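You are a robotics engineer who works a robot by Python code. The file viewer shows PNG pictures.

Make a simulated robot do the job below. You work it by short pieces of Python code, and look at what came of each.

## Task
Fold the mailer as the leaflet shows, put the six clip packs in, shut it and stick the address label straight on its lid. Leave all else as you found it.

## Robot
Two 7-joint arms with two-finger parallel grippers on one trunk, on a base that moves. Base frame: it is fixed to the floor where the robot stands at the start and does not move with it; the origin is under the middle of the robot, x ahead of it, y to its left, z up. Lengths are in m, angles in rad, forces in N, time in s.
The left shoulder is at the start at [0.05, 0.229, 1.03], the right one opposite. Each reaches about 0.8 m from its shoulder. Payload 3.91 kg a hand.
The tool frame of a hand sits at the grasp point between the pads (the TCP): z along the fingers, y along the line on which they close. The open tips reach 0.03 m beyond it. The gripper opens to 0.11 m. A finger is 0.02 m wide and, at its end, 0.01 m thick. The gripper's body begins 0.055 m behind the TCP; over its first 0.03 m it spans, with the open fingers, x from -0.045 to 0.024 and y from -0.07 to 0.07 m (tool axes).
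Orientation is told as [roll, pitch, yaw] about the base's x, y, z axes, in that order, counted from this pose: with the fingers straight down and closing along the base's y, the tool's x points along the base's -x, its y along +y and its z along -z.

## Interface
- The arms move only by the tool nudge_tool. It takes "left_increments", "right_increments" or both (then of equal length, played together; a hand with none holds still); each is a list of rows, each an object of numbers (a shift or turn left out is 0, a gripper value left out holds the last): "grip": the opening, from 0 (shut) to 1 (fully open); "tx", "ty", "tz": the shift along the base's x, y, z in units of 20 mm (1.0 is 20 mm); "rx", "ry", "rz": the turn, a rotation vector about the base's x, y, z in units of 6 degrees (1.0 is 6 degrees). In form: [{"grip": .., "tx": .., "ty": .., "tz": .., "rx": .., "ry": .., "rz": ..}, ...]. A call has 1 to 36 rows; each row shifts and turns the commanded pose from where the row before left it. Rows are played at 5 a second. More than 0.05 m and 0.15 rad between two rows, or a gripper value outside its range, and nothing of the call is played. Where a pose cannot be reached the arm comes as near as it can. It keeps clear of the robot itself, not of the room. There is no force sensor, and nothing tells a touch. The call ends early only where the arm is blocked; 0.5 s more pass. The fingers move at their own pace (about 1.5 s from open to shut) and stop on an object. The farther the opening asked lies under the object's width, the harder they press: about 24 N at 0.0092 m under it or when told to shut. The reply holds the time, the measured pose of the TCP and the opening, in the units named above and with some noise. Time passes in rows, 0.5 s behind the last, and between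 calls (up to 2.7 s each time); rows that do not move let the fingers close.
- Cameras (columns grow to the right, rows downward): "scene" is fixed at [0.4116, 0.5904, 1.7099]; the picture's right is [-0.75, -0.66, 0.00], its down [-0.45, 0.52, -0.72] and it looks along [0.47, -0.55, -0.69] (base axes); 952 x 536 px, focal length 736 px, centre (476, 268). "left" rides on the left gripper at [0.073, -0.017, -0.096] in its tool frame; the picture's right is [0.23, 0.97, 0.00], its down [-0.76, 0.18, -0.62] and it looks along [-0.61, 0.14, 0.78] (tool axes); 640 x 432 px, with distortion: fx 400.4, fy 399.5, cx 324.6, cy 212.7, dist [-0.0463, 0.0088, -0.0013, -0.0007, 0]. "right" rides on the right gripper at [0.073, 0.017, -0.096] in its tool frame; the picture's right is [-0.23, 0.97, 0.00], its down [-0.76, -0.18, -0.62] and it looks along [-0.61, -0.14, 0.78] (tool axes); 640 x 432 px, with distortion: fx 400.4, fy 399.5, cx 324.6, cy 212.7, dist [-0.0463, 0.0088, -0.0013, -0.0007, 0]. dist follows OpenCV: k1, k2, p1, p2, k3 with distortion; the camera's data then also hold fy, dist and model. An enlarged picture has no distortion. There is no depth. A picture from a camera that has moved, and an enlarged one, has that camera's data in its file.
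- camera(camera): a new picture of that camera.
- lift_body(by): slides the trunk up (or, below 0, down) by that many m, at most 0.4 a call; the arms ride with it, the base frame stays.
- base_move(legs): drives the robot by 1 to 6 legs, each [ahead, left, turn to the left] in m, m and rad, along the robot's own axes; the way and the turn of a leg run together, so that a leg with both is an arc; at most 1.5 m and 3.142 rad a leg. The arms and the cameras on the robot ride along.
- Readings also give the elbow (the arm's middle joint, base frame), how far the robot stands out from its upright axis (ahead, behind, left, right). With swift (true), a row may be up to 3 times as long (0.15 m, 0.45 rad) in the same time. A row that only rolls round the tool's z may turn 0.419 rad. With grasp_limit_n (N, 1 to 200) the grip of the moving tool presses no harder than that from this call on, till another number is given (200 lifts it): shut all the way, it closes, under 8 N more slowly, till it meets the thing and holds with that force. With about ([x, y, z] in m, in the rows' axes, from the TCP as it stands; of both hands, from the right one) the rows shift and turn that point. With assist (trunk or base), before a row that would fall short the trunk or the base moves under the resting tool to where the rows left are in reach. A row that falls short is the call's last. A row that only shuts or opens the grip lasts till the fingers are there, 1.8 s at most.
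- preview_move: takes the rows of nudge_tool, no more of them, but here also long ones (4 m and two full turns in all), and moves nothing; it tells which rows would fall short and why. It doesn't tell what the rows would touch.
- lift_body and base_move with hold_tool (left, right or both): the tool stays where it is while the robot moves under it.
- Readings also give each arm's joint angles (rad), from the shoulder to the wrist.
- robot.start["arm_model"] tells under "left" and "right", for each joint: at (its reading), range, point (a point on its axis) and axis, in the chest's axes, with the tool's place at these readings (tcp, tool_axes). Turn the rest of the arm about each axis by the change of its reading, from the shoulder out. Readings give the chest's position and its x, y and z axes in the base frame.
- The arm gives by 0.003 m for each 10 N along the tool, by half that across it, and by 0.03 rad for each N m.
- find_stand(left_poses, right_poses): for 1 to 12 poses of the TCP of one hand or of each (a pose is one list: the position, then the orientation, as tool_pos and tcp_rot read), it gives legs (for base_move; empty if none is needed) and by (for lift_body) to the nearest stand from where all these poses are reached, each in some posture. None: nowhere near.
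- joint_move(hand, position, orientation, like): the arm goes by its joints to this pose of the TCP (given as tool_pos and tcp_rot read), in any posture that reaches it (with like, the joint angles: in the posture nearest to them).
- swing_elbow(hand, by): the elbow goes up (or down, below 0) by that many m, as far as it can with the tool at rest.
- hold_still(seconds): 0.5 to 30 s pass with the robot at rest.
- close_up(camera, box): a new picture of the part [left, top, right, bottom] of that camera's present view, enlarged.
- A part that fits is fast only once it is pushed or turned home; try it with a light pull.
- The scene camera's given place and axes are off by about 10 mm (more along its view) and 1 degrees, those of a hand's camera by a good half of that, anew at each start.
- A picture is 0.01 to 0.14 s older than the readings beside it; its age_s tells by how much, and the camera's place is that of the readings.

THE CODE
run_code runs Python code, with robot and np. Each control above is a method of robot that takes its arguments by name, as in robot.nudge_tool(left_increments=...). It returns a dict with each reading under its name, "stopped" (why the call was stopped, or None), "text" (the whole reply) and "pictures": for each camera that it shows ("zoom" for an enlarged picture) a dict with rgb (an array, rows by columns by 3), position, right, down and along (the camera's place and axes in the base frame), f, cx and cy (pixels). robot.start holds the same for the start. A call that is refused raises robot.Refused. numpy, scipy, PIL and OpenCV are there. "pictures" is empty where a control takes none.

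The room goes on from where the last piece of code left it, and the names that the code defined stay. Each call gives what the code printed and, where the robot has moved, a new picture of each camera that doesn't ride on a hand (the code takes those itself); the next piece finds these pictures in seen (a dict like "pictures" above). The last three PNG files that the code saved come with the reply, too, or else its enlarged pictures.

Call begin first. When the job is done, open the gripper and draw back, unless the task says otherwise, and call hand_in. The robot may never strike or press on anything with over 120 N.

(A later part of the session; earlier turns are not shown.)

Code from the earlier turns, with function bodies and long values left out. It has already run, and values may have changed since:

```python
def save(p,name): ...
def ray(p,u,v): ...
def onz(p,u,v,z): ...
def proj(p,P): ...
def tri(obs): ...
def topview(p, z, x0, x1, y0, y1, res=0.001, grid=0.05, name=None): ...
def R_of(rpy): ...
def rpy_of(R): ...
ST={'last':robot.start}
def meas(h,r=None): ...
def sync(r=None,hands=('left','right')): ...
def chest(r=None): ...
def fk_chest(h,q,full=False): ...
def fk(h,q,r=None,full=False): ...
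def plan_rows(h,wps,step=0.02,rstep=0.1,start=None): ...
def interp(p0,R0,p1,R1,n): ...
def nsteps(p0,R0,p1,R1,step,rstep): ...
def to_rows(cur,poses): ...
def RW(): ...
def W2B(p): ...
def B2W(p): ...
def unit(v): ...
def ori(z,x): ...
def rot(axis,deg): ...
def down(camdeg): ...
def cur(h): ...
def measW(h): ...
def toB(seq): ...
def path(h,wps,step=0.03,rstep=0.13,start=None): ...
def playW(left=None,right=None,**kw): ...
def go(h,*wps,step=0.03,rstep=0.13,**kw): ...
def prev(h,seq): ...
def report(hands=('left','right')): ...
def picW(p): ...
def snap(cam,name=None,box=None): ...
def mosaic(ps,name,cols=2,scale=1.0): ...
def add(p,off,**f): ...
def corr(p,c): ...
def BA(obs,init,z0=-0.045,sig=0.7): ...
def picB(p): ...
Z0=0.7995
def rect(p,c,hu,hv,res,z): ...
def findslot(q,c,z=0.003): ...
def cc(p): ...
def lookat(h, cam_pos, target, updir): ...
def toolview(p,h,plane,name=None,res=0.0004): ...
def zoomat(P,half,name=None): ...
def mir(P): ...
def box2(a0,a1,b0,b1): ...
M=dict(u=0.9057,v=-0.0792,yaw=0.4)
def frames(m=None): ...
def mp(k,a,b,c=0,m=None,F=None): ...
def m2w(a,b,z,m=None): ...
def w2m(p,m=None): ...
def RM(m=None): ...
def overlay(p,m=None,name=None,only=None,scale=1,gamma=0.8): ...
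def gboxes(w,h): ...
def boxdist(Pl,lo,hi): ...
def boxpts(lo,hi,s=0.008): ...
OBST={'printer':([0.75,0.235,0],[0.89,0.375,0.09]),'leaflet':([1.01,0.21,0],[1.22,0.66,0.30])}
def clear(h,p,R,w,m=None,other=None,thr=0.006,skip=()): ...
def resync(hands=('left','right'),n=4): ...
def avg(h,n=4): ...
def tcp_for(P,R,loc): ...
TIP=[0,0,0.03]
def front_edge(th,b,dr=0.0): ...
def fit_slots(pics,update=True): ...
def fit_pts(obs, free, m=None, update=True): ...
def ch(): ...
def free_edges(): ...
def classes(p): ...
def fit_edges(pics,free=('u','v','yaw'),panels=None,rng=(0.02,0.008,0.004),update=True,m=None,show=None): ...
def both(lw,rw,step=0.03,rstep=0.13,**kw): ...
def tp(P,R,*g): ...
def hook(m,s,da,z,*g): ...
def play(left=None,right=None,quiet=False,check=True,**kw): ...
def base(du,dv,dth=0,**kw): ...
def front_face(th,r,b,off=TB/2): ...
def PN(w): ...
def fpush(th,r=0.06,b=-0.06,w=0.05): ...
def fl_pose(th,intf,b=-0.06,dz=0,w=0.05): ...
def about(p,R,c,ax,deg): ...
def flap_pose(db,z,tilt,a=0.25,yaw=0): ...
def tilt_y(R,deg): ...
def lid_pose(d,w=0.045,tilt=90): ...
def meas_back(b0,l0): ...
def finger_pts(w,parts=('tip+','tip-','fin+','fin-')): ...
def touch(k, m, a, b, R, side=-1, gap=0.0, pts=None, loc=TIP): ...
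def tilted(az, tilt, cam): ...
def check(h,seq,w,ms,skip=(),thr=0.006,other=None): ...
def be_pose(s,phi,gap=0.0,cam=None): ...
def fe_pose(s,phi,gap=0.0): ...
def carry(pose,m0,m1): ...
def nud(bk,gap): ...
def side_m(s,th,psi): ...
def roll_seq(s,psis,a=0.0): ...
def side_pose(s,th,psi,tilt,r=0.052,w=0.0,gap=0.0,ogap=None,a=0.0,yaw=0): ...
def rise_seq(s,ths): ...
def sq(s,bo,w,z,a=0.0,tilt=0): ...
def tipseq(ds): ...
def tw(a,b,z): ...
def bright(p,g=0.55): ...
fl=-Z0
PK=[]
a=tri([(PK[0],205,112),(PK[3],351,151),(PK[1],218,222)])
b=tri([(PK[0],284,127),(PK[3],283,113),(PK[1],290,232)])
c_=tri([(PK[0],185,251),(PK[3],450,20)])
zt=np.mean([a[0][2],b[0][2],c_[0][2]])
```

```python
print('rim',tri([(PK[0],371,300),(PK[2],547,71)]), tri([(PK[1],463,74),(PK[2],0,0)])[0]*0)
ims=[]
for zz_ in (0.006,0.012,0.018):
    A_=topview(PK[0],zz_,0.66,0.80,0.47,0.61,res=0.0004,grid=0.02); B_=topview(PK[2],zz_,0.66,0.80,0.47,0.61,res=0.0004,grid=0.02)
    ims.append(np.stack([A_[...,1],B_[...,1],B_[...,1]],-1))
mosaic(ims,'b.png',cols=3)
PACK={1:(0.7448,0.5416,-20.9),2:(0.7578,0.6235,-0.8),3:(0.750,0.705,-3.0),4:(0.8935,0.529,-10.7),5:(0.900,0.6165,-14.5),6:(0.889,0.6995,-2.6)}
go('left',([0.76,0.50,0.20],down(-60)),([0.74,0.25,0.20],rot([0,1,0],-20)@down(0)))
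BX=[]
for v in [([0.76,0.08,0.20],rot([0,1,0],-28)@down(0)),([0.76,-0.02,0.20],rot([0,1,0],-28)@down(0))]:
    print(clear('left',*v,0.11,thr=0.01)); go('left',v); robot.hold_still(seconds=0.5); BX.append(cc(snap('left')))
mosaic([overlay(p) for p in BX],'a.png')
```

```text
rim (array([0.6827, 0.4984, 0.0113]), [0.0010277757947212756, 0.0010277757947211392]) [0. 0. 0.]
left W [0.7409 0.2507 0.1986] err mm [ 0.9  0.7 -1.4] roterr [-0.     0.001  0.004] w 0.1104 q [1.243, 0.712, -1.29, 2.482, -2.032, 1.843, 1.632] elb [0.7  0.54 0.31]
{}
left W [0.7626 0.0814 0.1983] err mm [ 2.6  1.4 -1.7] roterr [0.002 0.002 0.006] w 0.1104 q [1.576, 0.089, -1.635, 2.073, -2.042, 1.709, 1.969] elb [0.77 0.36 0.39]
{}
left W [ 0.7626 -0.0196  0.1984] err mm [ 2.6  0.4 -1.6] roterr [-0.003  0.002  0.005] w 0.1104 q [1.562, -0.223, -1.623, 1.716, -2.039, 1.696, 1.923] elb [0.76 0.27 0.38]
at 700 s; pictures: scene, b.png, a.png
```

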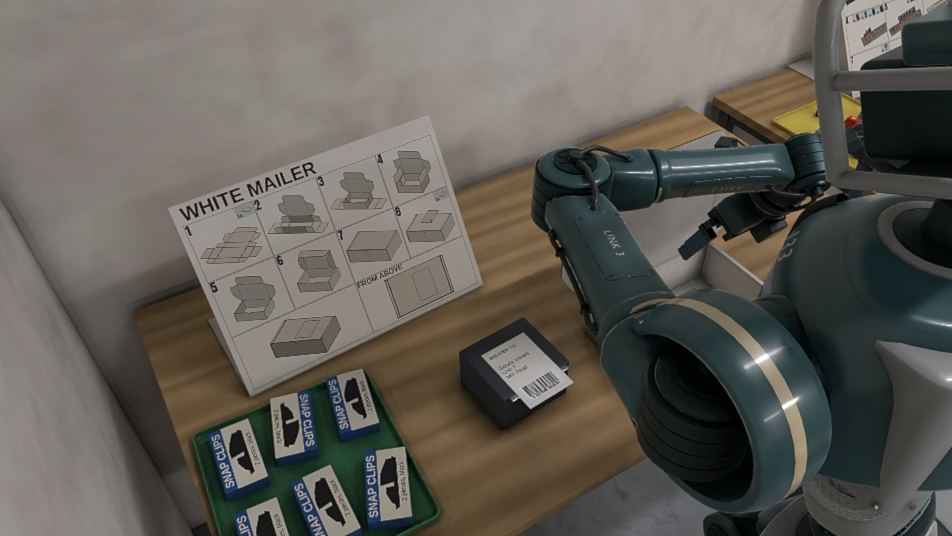

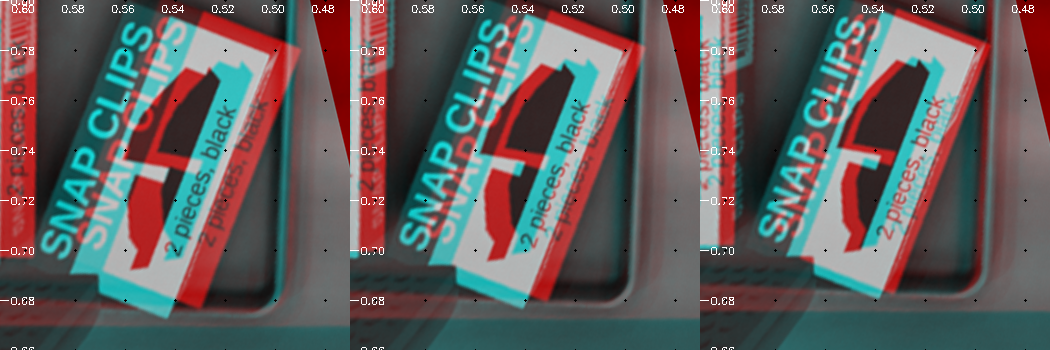

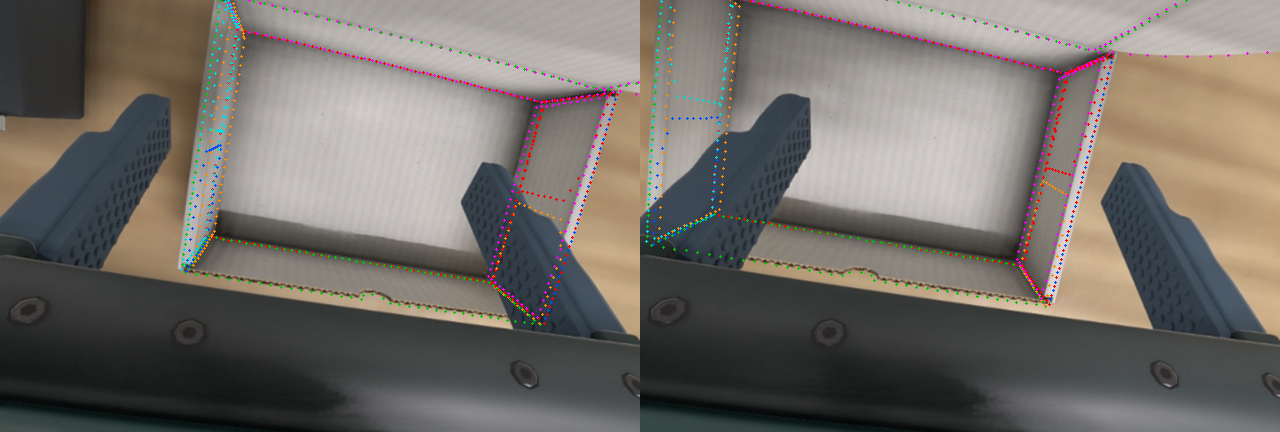

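```python
report()
print(M)
p=cc(snap('left','a.png'))
s=snap('scene','b.png')
```

```text
left W [ 0.7626 -0.0196  0.1984] err mm [ 2.6  0.4 -1.6] roterr [-0.003  0.002  0.005] w 0.1104 q [1.562, -0.223, -1.623, 1.716, -2.039, 1.696, 1.923] elb [0.76 0.27 0.38]
right W [ 0.7066 -0.2668  0.2001] err mm [-0.2  0.3 -0.4] roterr [-0.     0.     0.002] w 0.0387 q [1.248, 1.71, -1.251, 2.278, -1.534, 1.541, -0.986] elb [ 0.44 -0.41  0.4 ]
{'u': 0.765, 'v': 0.02, 'yaw': 0.0, 'front': 88, 'feL': 90, 'feR': 90, 'back': 88.89810614338606, 'beL': 90, 'beR': 90, 'lid': -1.9192715455736629, 'tuck': 0.0, 'flL': 0.0, 'flR': 0.0, 'outL': 90, 'outR': 90, 'stL': 90.0, 'stR': 90.0, 'inL': 90.0, 'inR': 90.0}
at 700 s; pictures: a.png, b.png
```

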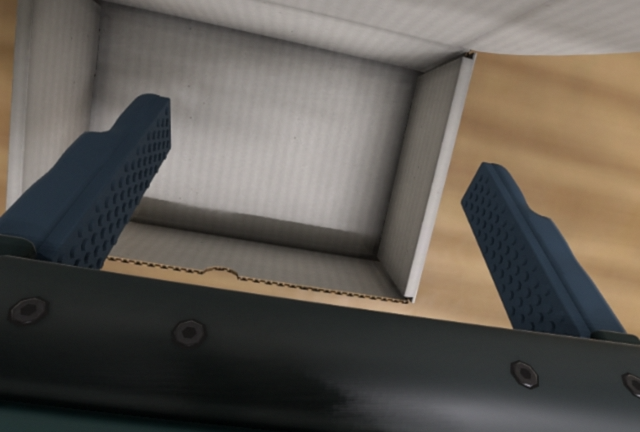

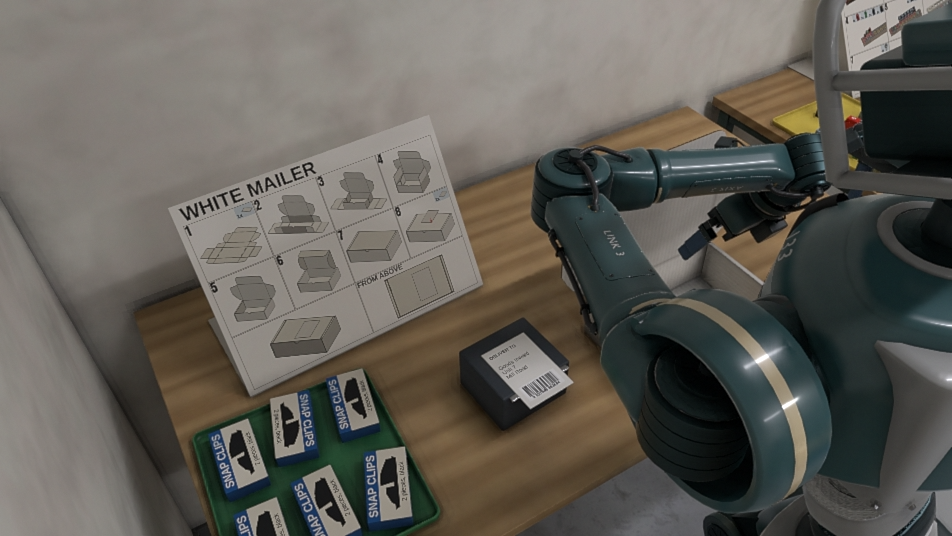

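```python
z=snap('scene','a.png',[165,110,490,400])
z=snap('scene','b.png',[280,175,470,340])
print(OBST)
```

```text
{'printer': ([0.715, 0.24, 0], [0.87, 0.372, 0.08]), 'leaflet': ([1.01, 0.21, 0], [1.22, 0.66, 0.3])}
at 700 s; pictures: a.png, b.png
```

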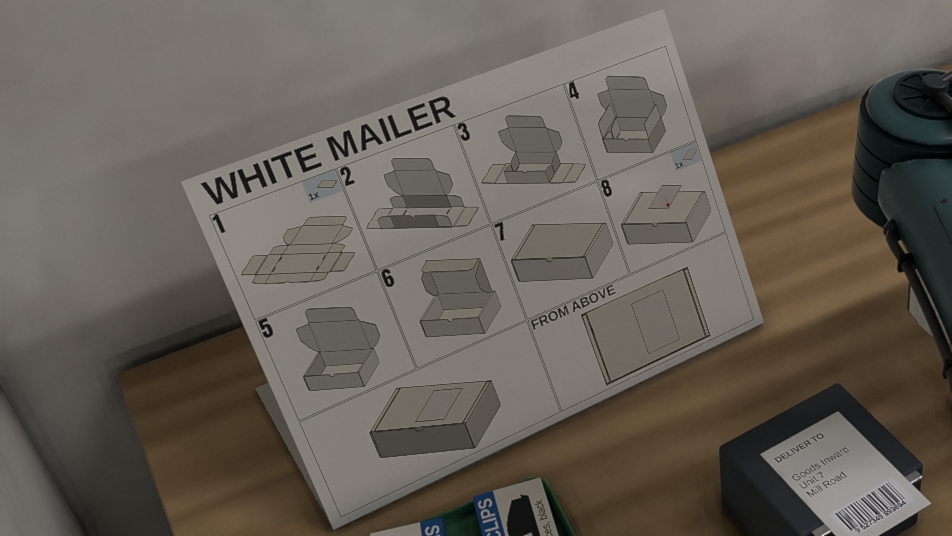

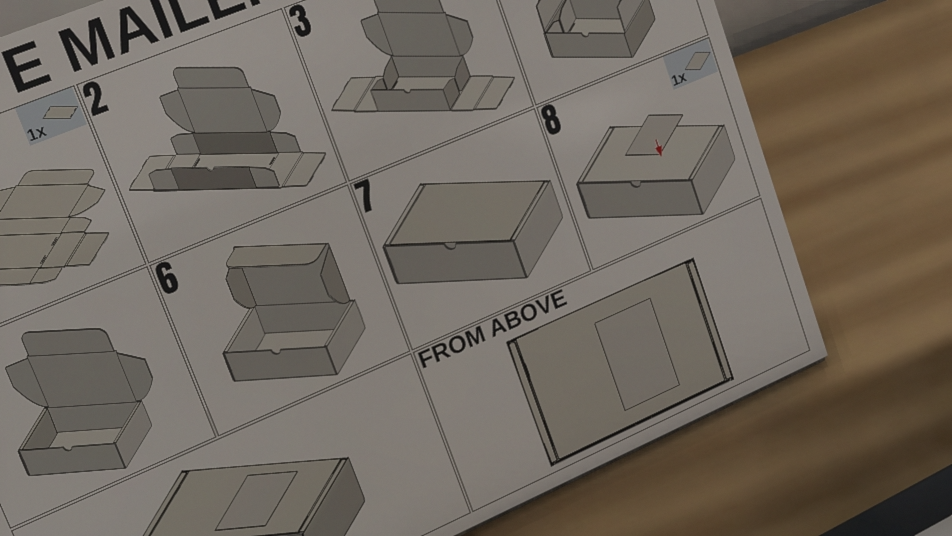

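```python
import cv2
from PIL import Image
z=snap('scene','a.png',[375,245,465,325])
z2=snap('scene','b.png',[260,300,350,370])
print(z['rgb'].shape)
```

```text
(536, 952, 3)
at 700 s; pictures: a.png, b.png
```

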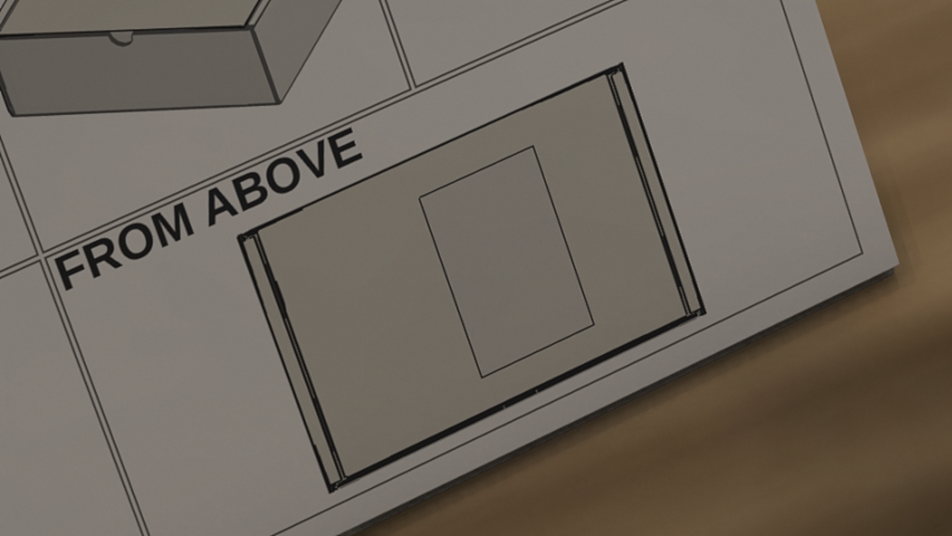

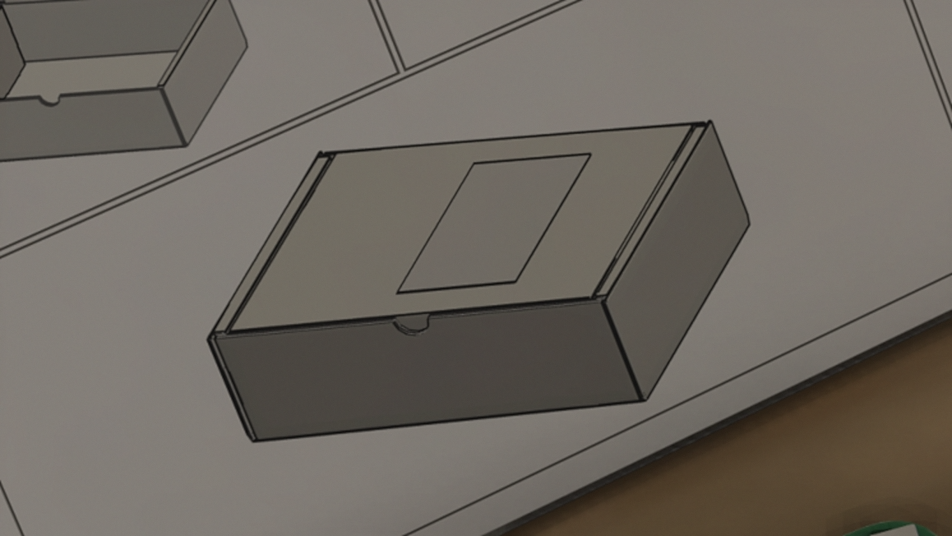

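```python
src=np.float32([[238,236],[623,63],[705.5,313.5],[330,492]])
dst=np.float32([[0.081,0.127],[0.081,-0.127],[-0.081,-0.127],[-0.081,0.127]])
H=cv2.getPerspectiveTransform(src,dst)
L=cv2.perspectiveTransform(np.float32([[[419,198],[533,146.5],[594,324],[482,377.5]]]),H)[0]
print(L, L.mean(0))
src=np.float32([[320,152],[711,121],[605,298],[208,337]])
H=cv2.getPerspectiveTransform(src,dst)
L=cv2.perspectiveTransform(np.float32([[[474,163],[591,154],[516,282],[397,293]]]),H)[0]
print(L, L.mean(0))
```

```text
[[ 0.0574  0.0183]
 [ 0.0573 -0.0576]
 [-0.0571 -0.0583]
 [-0.0575  0.0178]] [ 0.   -0.02]
[[ 0.0592  0.0201]
 [ 0.0586 -0.0565]
 [-0.0573 -0.0578]
 [-0.0569  0.0192]] [ 0.0009 -0.0187]
at 700 s; pictures: none, as the robot has not moved
```

```python
LABEL_AB=(0.0,-0.020)
def Rt(yaw,t): return rot([0,0,1],yaw)@rot([0,1,0],-t)@down(0)
print(Rt(0,15)[:,2])
seq=path('left',[([0.74,0.05,0.22],Rt(0,15)),([0.75,0.35,0.22],Rt(0,15)),([0.78,0.62,0.20],Rt(0,15))])
print(prev('left',seq))
check('left',seq,0.11,[M]*len(seq))
playW(left=seq)
report()
p=cc(snap('left','a.png'))
def packc(k,P=None):
    u,v,y=(P or PACK)[k]; R=rot([0,0,1],y)
    return np.array([[u,v,0.026]+R@[sa*0.0525,sb*0.02775,0] for sa,sb in [(1,1),(1,-1),(-1,-1),(-1,1)]])
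def drawpacks(p,ks,name,P=None,sc=2):
    im=cv2.resize(p['rgb'].copy(),None,fx=sc,fy=sc,interpolation=cv2.INTER_CUBIC)
    for k in ks:
        c=packc(k,P); px=np.array([proj(p,x) for x in c]).reshape(-1,2)
        px=(px+0.5)*sc-0.5
        cv2.polylines(im,[np.int32(np.round(px))],True,(255,0,0),1)
    Image.fromarray(im).save(name)
```

```text
[ 0.2588  0.     -0.9659]
every row is in reach
left W [0.7781 0.6178 0.1985] err mm [-1.9 -2.2 -1.5] roterr [ 0.    -0.001  0.001] w 0.1104 q [1.445, 1.735, -1.454, 1.953, -1.613, 1.3, 0.225] elb [0.43 0.66 0.38]
left W [0.7781 0.6178 0.1985] err mm [-1.9 -2.2 -1.5] roterr [ 0.    -0.001  0.001] w 0.1104 q [1.445, 1.735, -1.454, 1.953, -1.613, 1.3, 0.225] elb [0.43 0.66 0.38]
right W [ 0.7066 -0.267   0.2001] err mm [-0.3  0.1 -0.4] roterr [0. 0. 0.] w 0.0387 q [1.21, 1.712, -1.199, 2.276, -1.518, 1.548, -0.988] elb [ 0.44 -0.41  0.4 ]
at 705 s; pictures: scene, a.png
```

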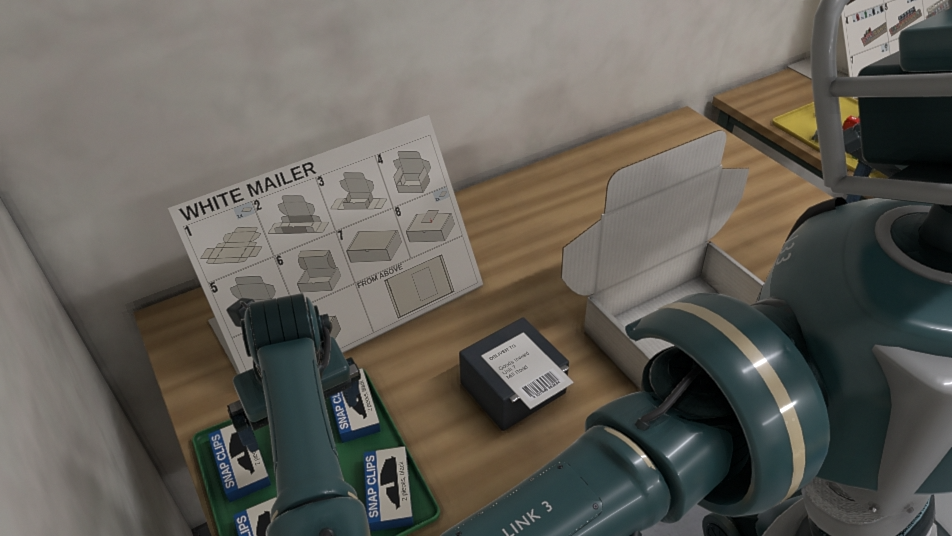

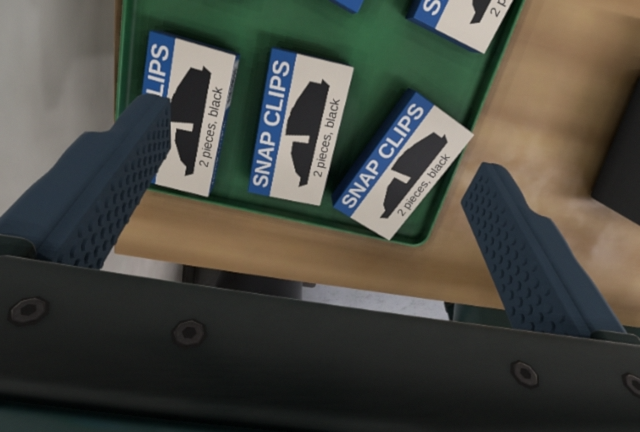

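```python
PT1=p
drawpacks(p,[1,2,3,4,5,6],'a.png')
print(gboxes(0.06,'left'))
for (ga,b,t,zb) in [(0.005,0.068,15,0.003),(0.005,-0.068,15,0.003),(0.01,0.068,18,0.003),(0.005,0.068,15,0.027),(-0.05,0,0,0.003),(-0.045,0,0,0.003),(-0.05,0,0,0.027),(-0.05,0,5,0.027)]:
    R=Rt(0,t); pp=tp(m2w(ga,b,zb+0.012),R)[0]
    print(ga,b,t,zb,np.round(pp,3),clear('left',pp,R,0.062,M,thr=0.014))
```

```text
{'tip+': ([-0.0105, 0.03, 0], [0.0105, 0.04, 0.03]), 'tip-': ([-0.0105, -0.04, 0], [0.0105, -0.03, 0.03]), 'fin+': ([-0.0105, 0.03, -0.045], [0.0105, 0.044, 0]), 'fin-': ([-0.0105, -0.044, -0.045], [0.0105, -0.03, 0]), 'car+': ([-0.013, 0.032, -0.066], [0.013, 0.045, -0.045]), 'car-': ([-0.013, -0.045, -0.066], [0.013, -0.032, -0.045]), 'body': ([-0.024, -0.056, -0.105], [0.024, 0.056, -0.055]), 'side': ([-0.045, -0.02, -0.096], [-0.024, 0.02, -0.06]), 'flange': ([-0.033, -0.033, -0.16], [0.033, 0.033, -0.105]), 'wrist': ([-0.038, -0.038, -0.225], [0.038, 0.038, -0.16]), 'cam': ([0.06, -0.034, -0.13], [0.097, 0.0, -0.095]), 'brk': ([0.03, -0.024, -0.14], [0.08, 0.0, -0.112])}
0.005 0.068 15 0.003 [0.762 0.088 0.044] {'tip+/base': 9.4, 'tip-/base': 9.4, 'tip-/feL': 12.5, 'fin-/feL': 8.5, 'car-/feL': 12.7, 'tip-/beL': 12.5, 'fin-/beL': 8.5, 'fin-/outL': 11.0, 'car-/outL': 12.1, 'body/outL': 12.7, 'fin-/stL': 4.3, 'car-/stL': 7.2, 'body/stL': 12.6, 'tip-/inL': 8.3, 'fin-/inL': 4.3, 'car-/inL': 7.2, 'body/inL': 12.6, 'tip+/table': 12.3, 'tip-/table': 12.3}
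0.005 -0.068 15 0.003 [ 0.762 -0.048  0.044] {'tip+/base': 9.4, 'tip-/base': 9.4, 'tip+/feR': 12.5, 'fin+/feR': 8.5, 'car+/feR': 12.7, 'tip+/beR': 12.5, 'fin+/beR': 8.5, 'fin+/outR': 11.0, 'car+/outR': 12.1, 'body/outR': 12.7, 'fin+/stR': 4.3, 'car+/stR': 7.2, 'body/stR': 12.6, 'tip+/inR': 8.3, 'fin+/inR': 4.3, 'car+/inR': 7.2, 'body/inR': 12.6, 'tip+/table': 12.3, 'tip-/table': 12.3}
0.01 0.068 18 0.003 [0.766 0.088 0.044] {'tip+/base': 8.8, 'tip-/base': 8.8, 'tip-/feL': 12.5, 'fin-/feL': 8.5, 'car-/feL': 11.9, 'body/feL': 12.2, 'tip-/beL': 12.5, 'fin-/beL': 8.5, 'fin-/outL': 11.0, 'car-/outL': 11.3, 'body/outL': 10.2, 'fin-/stL': 4.3, 'car-/stL': 5.9, 'body/stL': 10.1, 'tip-/inL': 8.3, 'fin-/inL': 4.3, 'car-/inL': 5.8, 'body/inL': 10.1, 'tip+/table': 11.8, 'tip-/table': 11.8}
0.005 0.068 15 0.027 [0.762 0.088 0.068] {'tip-/feL': 12.5, 'fin-/feL': 8.5, 'tip-/beL': 12.5, 'fin-/beL': 11.9, 'fin-/outL': 11.0, 'tip-/stL': 10.1, 'fin-/stL': 4.3, 'tip-/inL': 8.3, 'fin-/inL': 4.3}
-0.05 0 0 0.003 [0.715 0.02  0.045] {'tip+/base': 12.0, 'tip-/base': 12.0}
-0.045 0 0 0.003 [0.72  0.02  0.045] {'tip+/base': 12.0, 'tip-/base': 12.0}
-0.05 0 0 0.027 [0.715 0.02  0.069] {}
-0.05 0 5 0.027 [0.712 0.02  0.069] {}
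at 705 s; pictures: a.png
```

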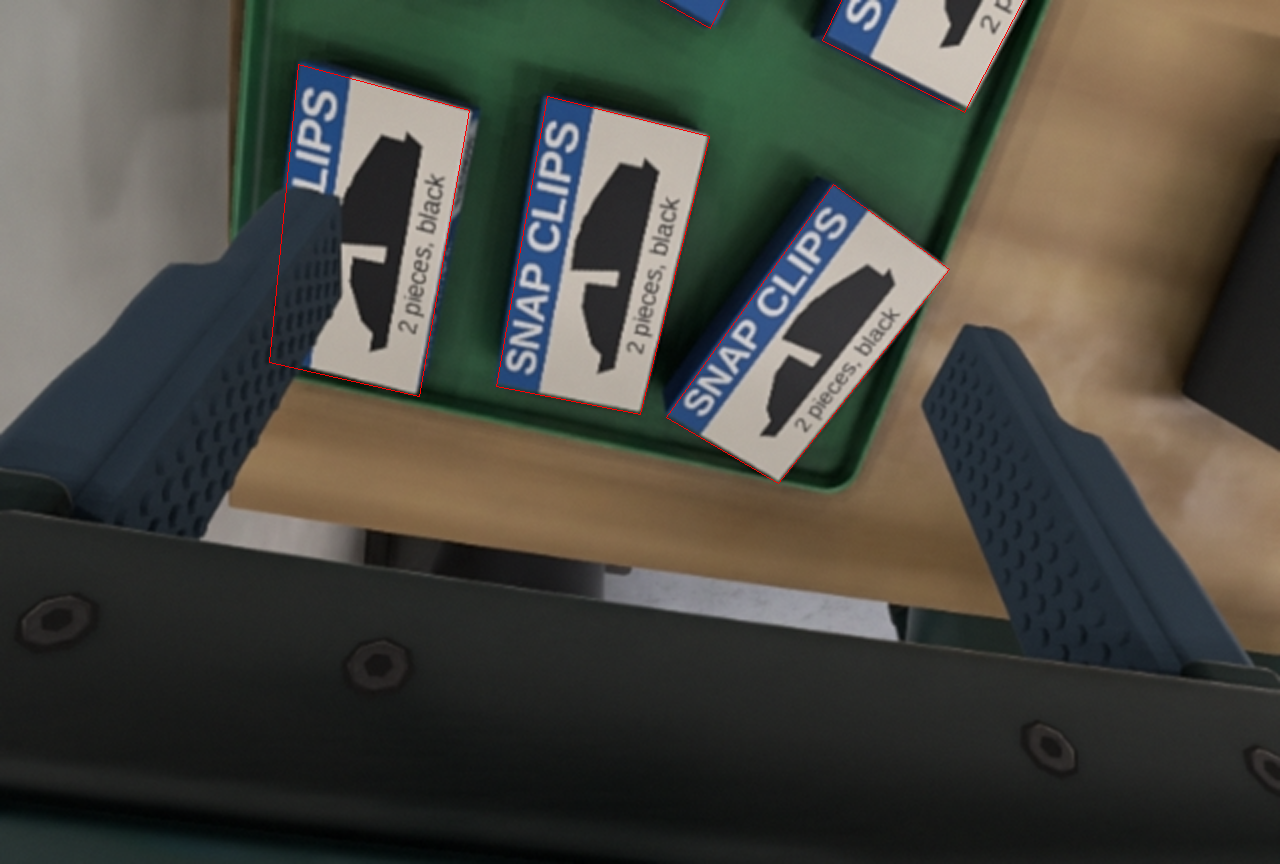

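```python
def packpt(k,off,z):
    u,v,y=PACK[k]; return np.array([u,v,z])+rot([0,0,1],y)@[off,0,0]
def gripto(h,g,**kw):
    p,R=cur(h); return playW(**{h:[(p,R,g)]},**kw)
def approach(k,off,t,ztip):
    R=Rt(PACK[k][2],t)
    go('left',tp(packpt(k,off,0.09),R,0.6),tp(packpt(k,off,0.034),R,0.6))
    return R
R=approach(2,-0.015,15,0.015)
report()
p=cc(snap('left')); drawpacks(p,[1,2,3],'a.png')
```

```text
left W [0.7345 0.6214 0.06  ] err mm [-0.5 -2.4 -3. ] roterr [-0.    -0.002  0.006] w 0.066 q [1.262, 1.761, -1.772, 1.96, -1.796, 0.829, 0.264] elb [0.42 0.66 0.39]
left W [0.7345 0.6214 0.06  ] err mm [-0.5 -2.4 -3. ] roterr [-0.    -0.002  0.006] w 0.066 q [1.262, 1.761, -1.772, 1.96, -1.796, 0.829, 0.264] elb [0.42 0.66 0.39]
right W [ 0.7065 -0.2671  0.2002] err mm [-0.3  0.1 -0.3] roterr [-0.    -0.002 -0.   ] w 0.0387 q [1.213, 1.712, -1.196, 2.276, -1.517, 1.553, -0.988] elb [ 0.44 -0.42  0.4 ]
at 707 s; pictures: scene, a.png
```

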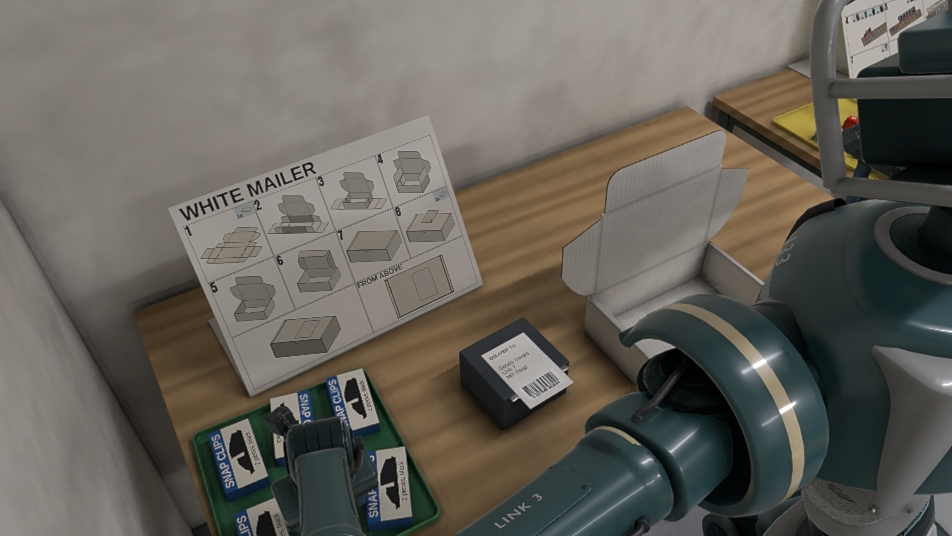

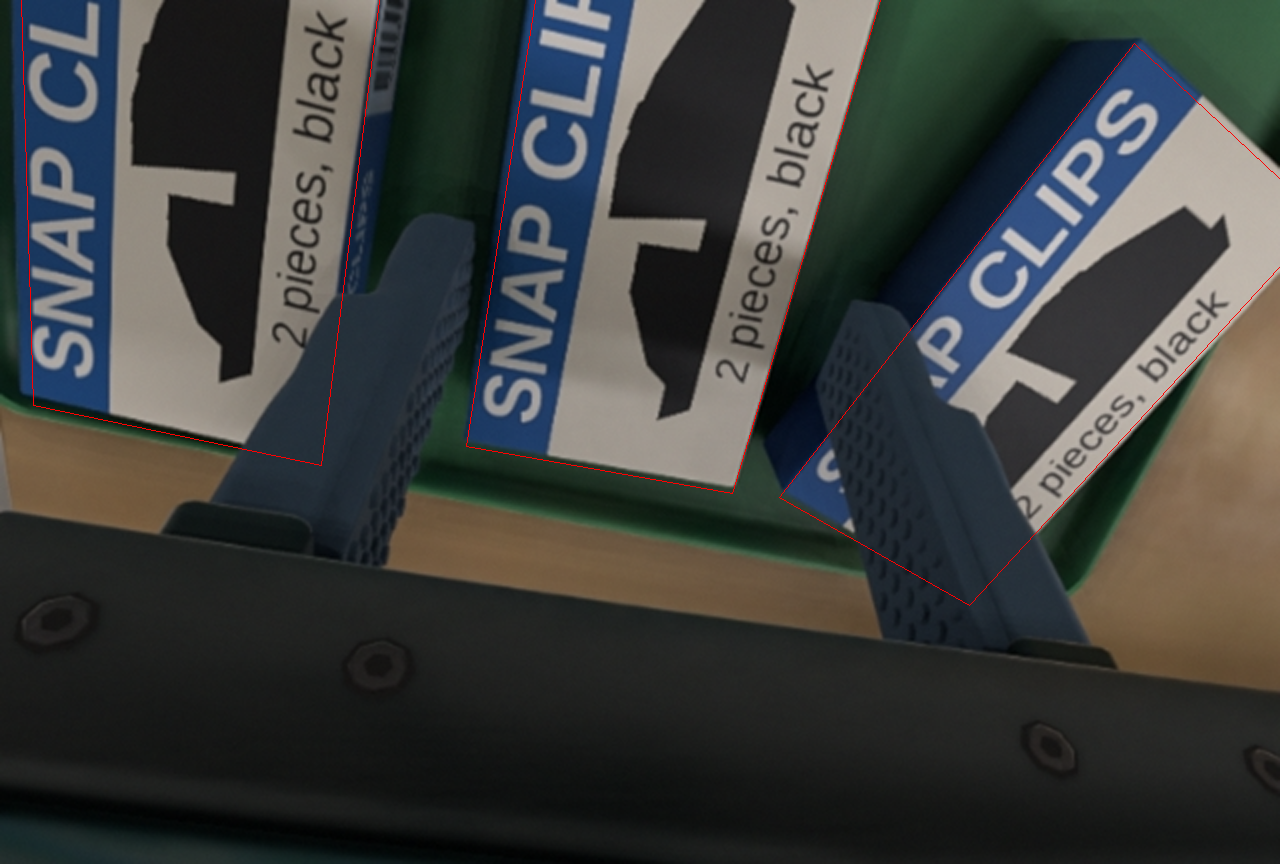

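```python
def errW(h): return measW(h)[0]-cur(h)[0]
def pick(k,off,t,ztip):
    R=Rt(PACK[k][2],t); e=errW('left')
    go('left',tp(packpt(k,off,0.034)-e,R),tp(packpt(k,off,ztip)-e,R),step=0.012)
    pm,Rm=measW('left'); tip=pm+Rm@TIP; print('tip',np.round(tip,4),'want',np.round(packpt(k,off,ztip),4))
    gripto('left',0.3,grasp_limit_n=14)
    p0,R0=cur('left')
    go('left',(p0+[0,0,0.002],R0),(p0+[0,0,0.015],R0),(p0+[0,0,0.06],R0),step=0.02)
    report()
    return tip[2]
zt=pick(2,-0.015,15,0.015)
p=cc(snap('left','a.png'))
```

```text
left W [0.7366 0.6256 0.0447] err mm [ 1.1 -0.6 -2.3] roterr [-0.001 -0.002  0.006] w 0.066 q [1.237, 1.735, -1.796, 1.922, -1.803, 0.777, 0.262] elb [0.43 0.66 0.39]
tip [0.7445 0.6255 0.0157] want [0.7428 0.6237 0.015 ]
left W [0.7365 0.6256 0.0449] err mm [ 1.  -0.6 -2.1] roterr [ 0.001 -0.002  0.001] w 0.0546 q [1.236, 1.735, -1.794, 1.922, -1.799, 0.777, 0.251] elb [0.43 0.66 0.39]
left W [0.7358 0.6253 0.1065] err mm [ 0.2 -0.9 -0.5] roterr [ 0.001 -0.002  0.001] w 0.0545 q [1.285, 1.826, -1.642, 2.004, -1.71, 0.965, 0.199] elb [0.41 0.66 0.39]
left W [0.7358 0.6253 0.1065] err mm [ 0.2 -0.9 -0.5] roterr [ 0.001 -0.002  0.001] w 0.0545 q [1.285, 1.826, -1.642, 2.004, -1.71, 0.965, 0.199] elb [0.41 0.66 0.39]
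right W [ 0.7067 -0.2669  0.2001] err mm [-0.2  0.3 -0.4] roterr [0. 0. 0.] w 0.0387 q [1.213, 1.712, -1.196, 2.276, -1.517, 1.553, -0.988] elb [ 0.44 -0.42  0.4 ]
at 710 s; pictures: scene, a.png
```

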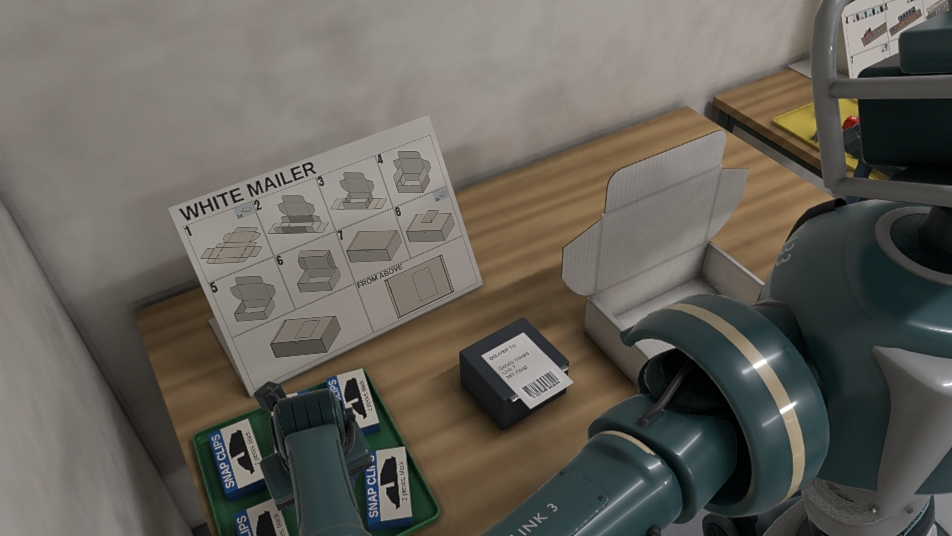

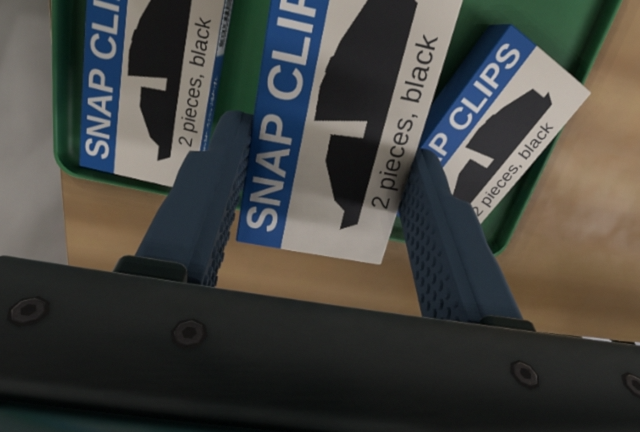

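```python
def transit(ga,b,t):
    R=Rt(0,t); p0,R0=cur('left'); tip=p0+R0@TIP
    uu=min(0.75,m2w(ga,b,0)[0])
    seq=path('left',[tp([tip[0],tip[1],0.14],R0),tp([0.75,0.42,0.145],R),tp([uu,0.25,0.145],R),tp([uu,m2w(ga,b,0)[1],0.135],R),tp(m2w(ga,b,0.10),R)],step=0.035)
    check('left',seq,0.06,[M]*len(seq))
    playW(left=seq)
transit(0.005,-0.065,15)
p=cc(snap('left')); overlay(p,M,'a.png',scale=2)
```

```text
left W [ 0.7629 -0.0461  0.1259] err mm [ 0.7 -1.1 -3.1] roterr [-0.002 -0.    -0.002] w 0.0545 q [1.391, -0.271, -1.644, 1.489, -1.998, 1.583, 1.766] elb [0.75 0.25 0.33]
at 716 s; pictures: scene, a.png
```

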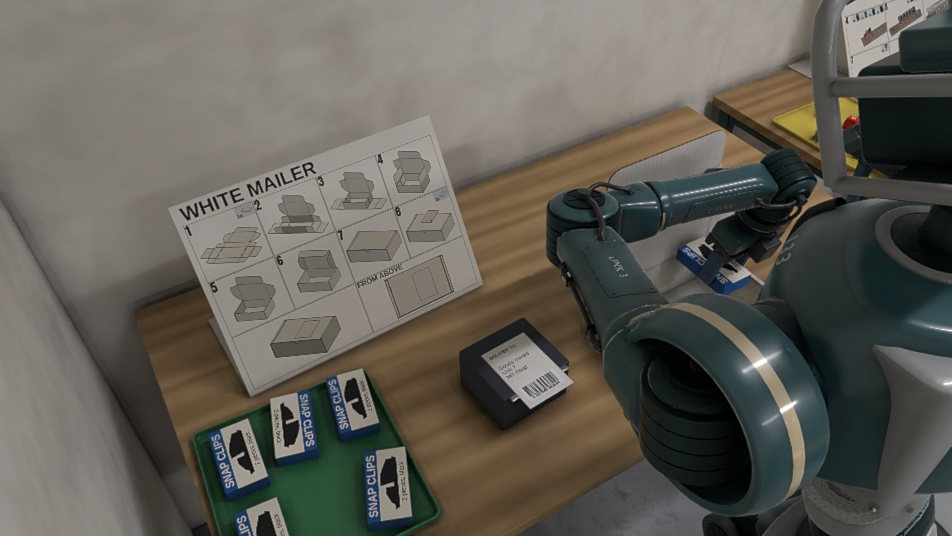

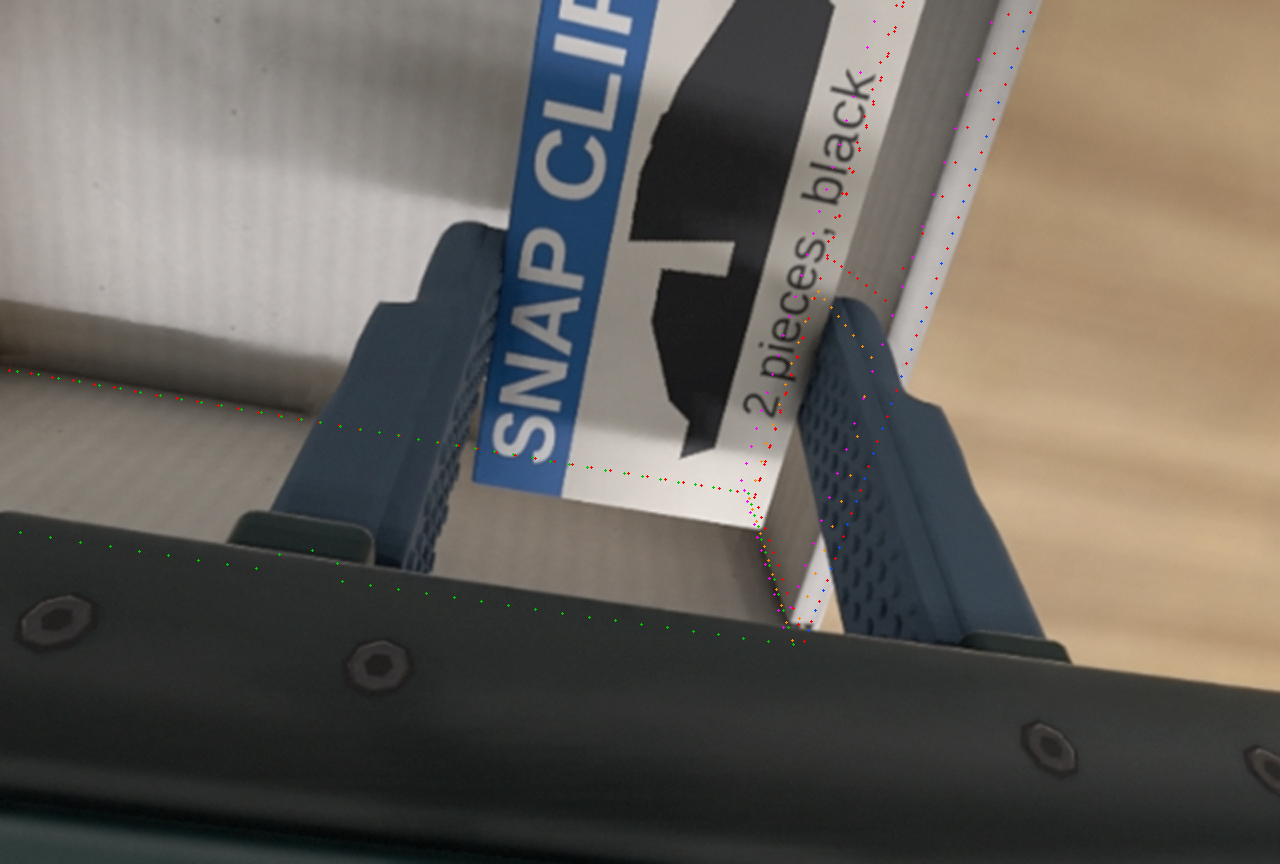

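```python
def place(ga,b,t,ztip,wopen=0.565):
    R=Rt(0,t)
    go('left',tp(m2w(ga,b,ztip+0.014),R),step=0.02)
    e=errW('left'); e[:2]*=0.5
    go('left',tp(m2w(ga,b,ztip+0.004)-e,R),tp(m2w(ga,b,ztip+0.0003)-e,R),step=0.012)
    pm,Rm=measW('left'); print('tip',np.round(w2m(pm+Rm@TIP),4))
    gripto('left',wopen)
    p0,R0=cur('left')
    go('left',(p0+[0,0,0.015],R0),(p0+[-0.003,0,0.10],R0),(p0+[-0.015,0,0.185-p0[2]],R0),step=0.025)
place(0.003,-0.065,15,zt)
p=cc(snap('left')); overlay(p,M,'a.png',scale=2)
```

```text
left W [ 0.7585 -0.0461  0.0581] err mm [-1.7 -1.1 -0.6] roterr [-0.002  0.002 -0.002] w 0.0545 q [1.278, -0.283, -1.77, 1.421, -2.093, 1.468, 1.777] elb [0.74 0.25 0.29]
left W [ 0.7604 -0.0448  0.0441] err mm [-0.7 -0.4 -1.5] roterr [-0.002 -0.     0.003] w 0.0545 q [1.257, -0.284, -1.789, 1.396, -2.108, 1.447, 1.778] elb [0.74 0.25 0.29]
tip [ 0.0032 -0.0649  0.0151]
left W [ 0.7605 -0.0448  0.0439] err mm [-0.6 -0.3 -1.7] roterr [-0.003  0.001  0.005] w 0.0626 q [1.255, -0.284, -1.789, 1.396, -2.108, 1.445, 1.778] elb [0.74 0.25 0.28]
left W [ 0.7451 -0.0459  0.1819] err mm [-1.  -1.5 -3.1] roterr [-0.005  0.002  0.001] w 0.0626 q [1.47, -0.284, -1.543, 1.557, -1.922, 1.689, 1.817] elb [0.75 0.25 0.35]
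at 720 s; pictures: scene, a.png
```

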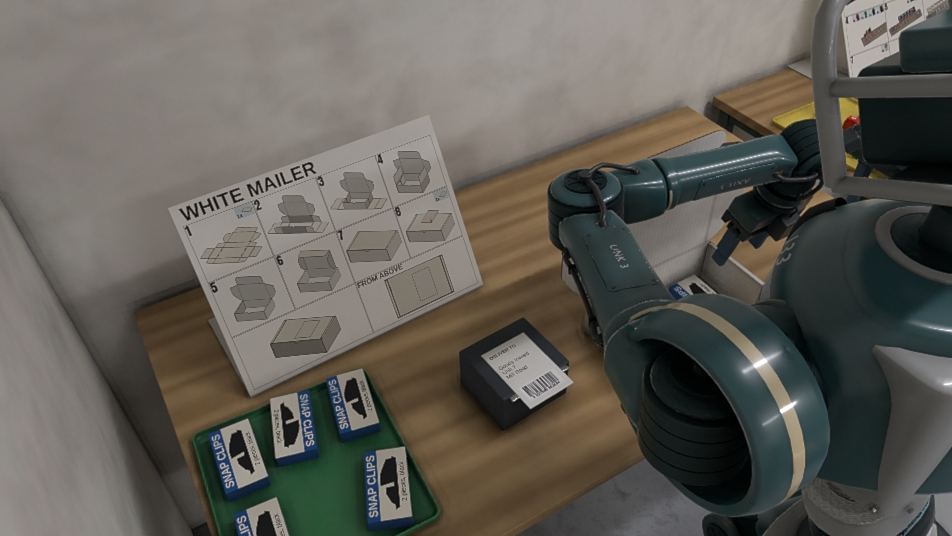

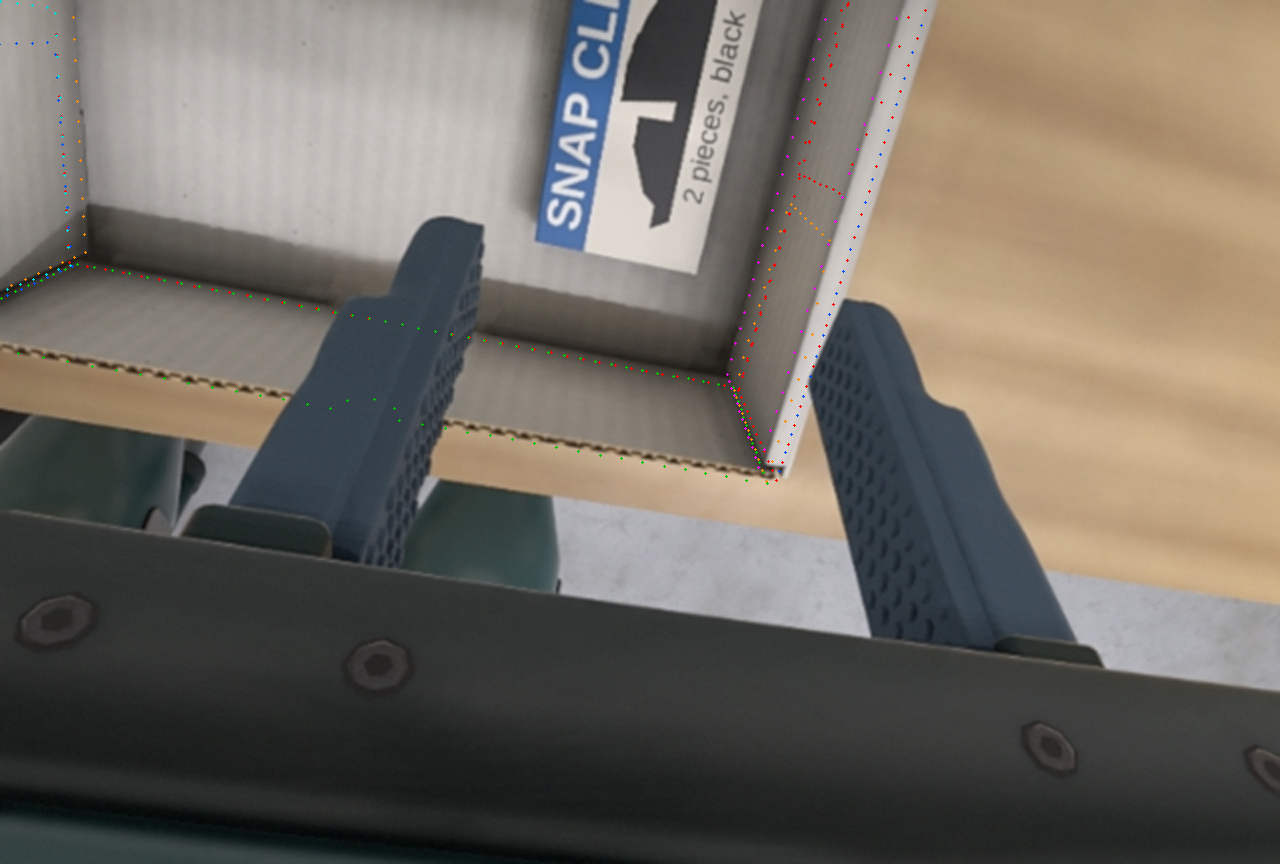

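```python
def totray(k,off,t):
    R=Rt(PACK[k][2],t); P=packpt(k,off,0.12)
    seq=path('left',[tp([0.745,0.25,0.155],Rt(0,t),0.6),tp([0.75,0.42,0.15],R),tp(P,R),tp(packpt(k,off,0.07),R),tp(packpt(k,off,0.036),R)],step=0.035)
    check('left',seq,0.066,[M]*len(seq))
    playW(left=seq)
    p=cc(snap('left')); drawpacks(p,[k],'a.png'); return p
p=totray(1,-0.015,15)
```

```text
left W [0.7259 0.5479 0.0655] err mm [ 2.3 -1.8  0.5] roterr [-0.001 -0.001  0.007] w 0.0664 q [1.148, 1.744, -1.672, 2.14, -1.833, 0.838, 0.105] elb [0.43 0.66 0.39]
at 725 s; pictures: scene, a.png
```

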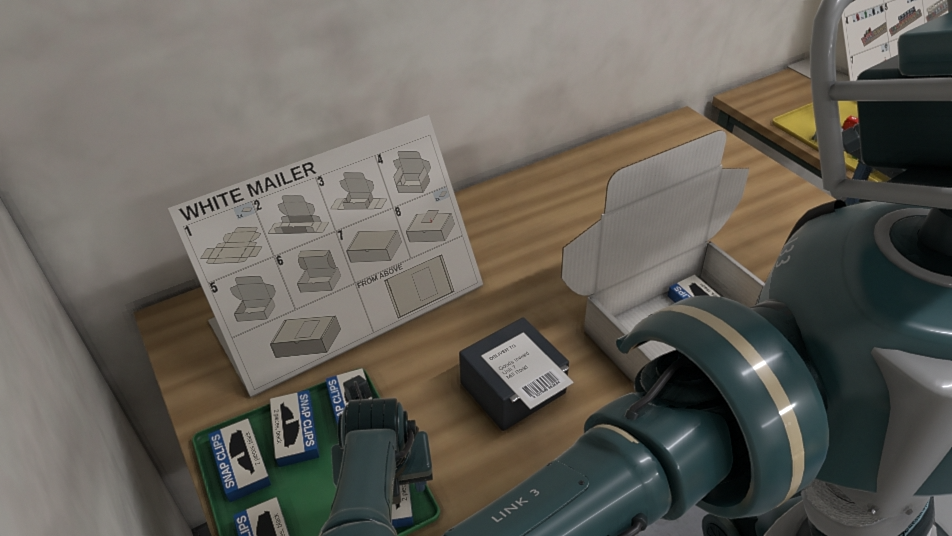

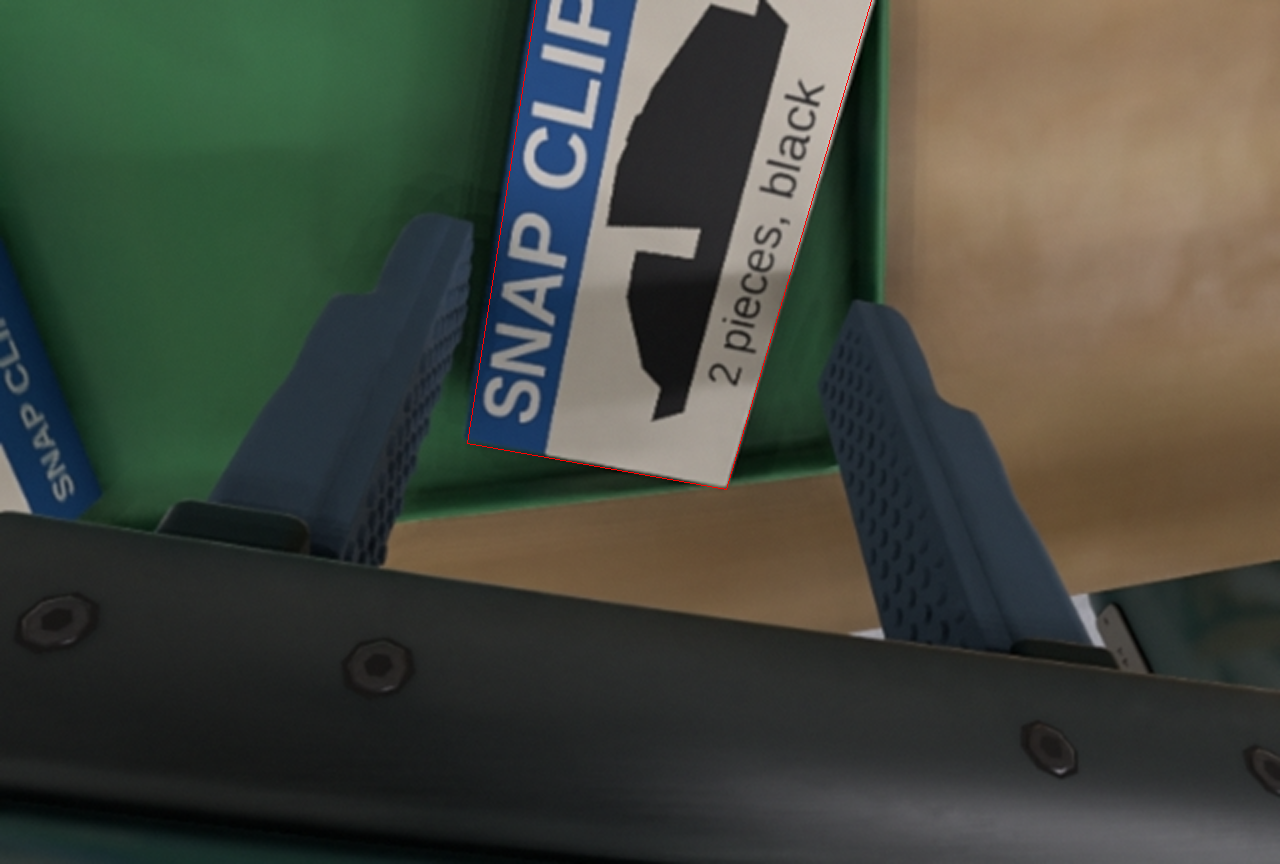

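```python
def pick(k,off,t,ztip):
    R=Rt(PACK[k][2],t); e=errW('left')*0.5
    go('left',tp(packpt(k,off,0.036)-e,R),tp(packpt(k,off,ztip+0.004)-e,R),step=0.012)
    e=errW('left')
    go('left',tp(packpt(k,off,ztip)-e,R),step=0.012)
    pm,Rm=measW('left'); tip=pm+Rm@TIP; print('tip',np.round(tip,4),'want',np.round(packpt(k,off,ztip),4))
    gripto('left',0.3,grasp_limit_n=14)
    p0,R0=cur('left')
    go('left',(p0+[0,0,0.002],R0),(p0+[0,0,0.015],R0),(p0+[0,0,0.06],R0),step=0.02)
    return tip[2]
zt=pick(1,-0.015,15,0.0155)
pa=cc(snap('left','b.png'))
transit(0.003,0.065,15)
p=cc(snap('left')); overlay(p,M,'a.png',scale=2)
```

```text
left W [0.7216 0.5476 0.0462] err mm [-0.7 -3.  -2. ] roterr [-0.002  0.001 -0.002] w 0.0664 q [1.117, 1.717, -1.705, 2.112, -1.869, 0.782, 0.112] elb [0.44 0.66 0.39]
left W [0.7251 0.5526 0.0462] err mm [ 0.8 -0.1 -0.3] roterr [-0.002  0.001 -0.002] w 0.0664 q [1.117, 1.712, -1.703, 2.098, -1.861, 0.778, 0.099] elb [0.44 0.66 0.39]
tip [0.7323 0.5498 0.0172] want [0.7308 0.547  0.0155]
left W [0.7251 0.5526 0.0461] err mm [ 0.8 -0.1 -0.4] roterr [-0.002  0.001 -0.002] w 0.0546 q [1.115, 1.712, -1.703, 2.098, -1.861, 0.778, 0.099] elb [0.44 0.66 0.39]
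left W [0.7242 0.5529 0.1053] err mm [-0.   0.2 -1.2] roterr [-0.002  0.001 -0.002] w 0.0546 q [1.175, 1.812, -1.56, 2.182, -1.723, 0.949, 0.03] elb [0.41 0.66 0.4 ]
left W [0.7605 0.0856 0.1267] err mm [ 0.3  0.6 -2.3] roterr [-0.    -0.001 -0.003] w 0.0546 q [1.339, 0.15, -1.6, 1.969, -2.063, 1.662, 1.796] elb [0.77 0.38 0.31]
at 733 s; pictures: scene, b.png, a.png
```

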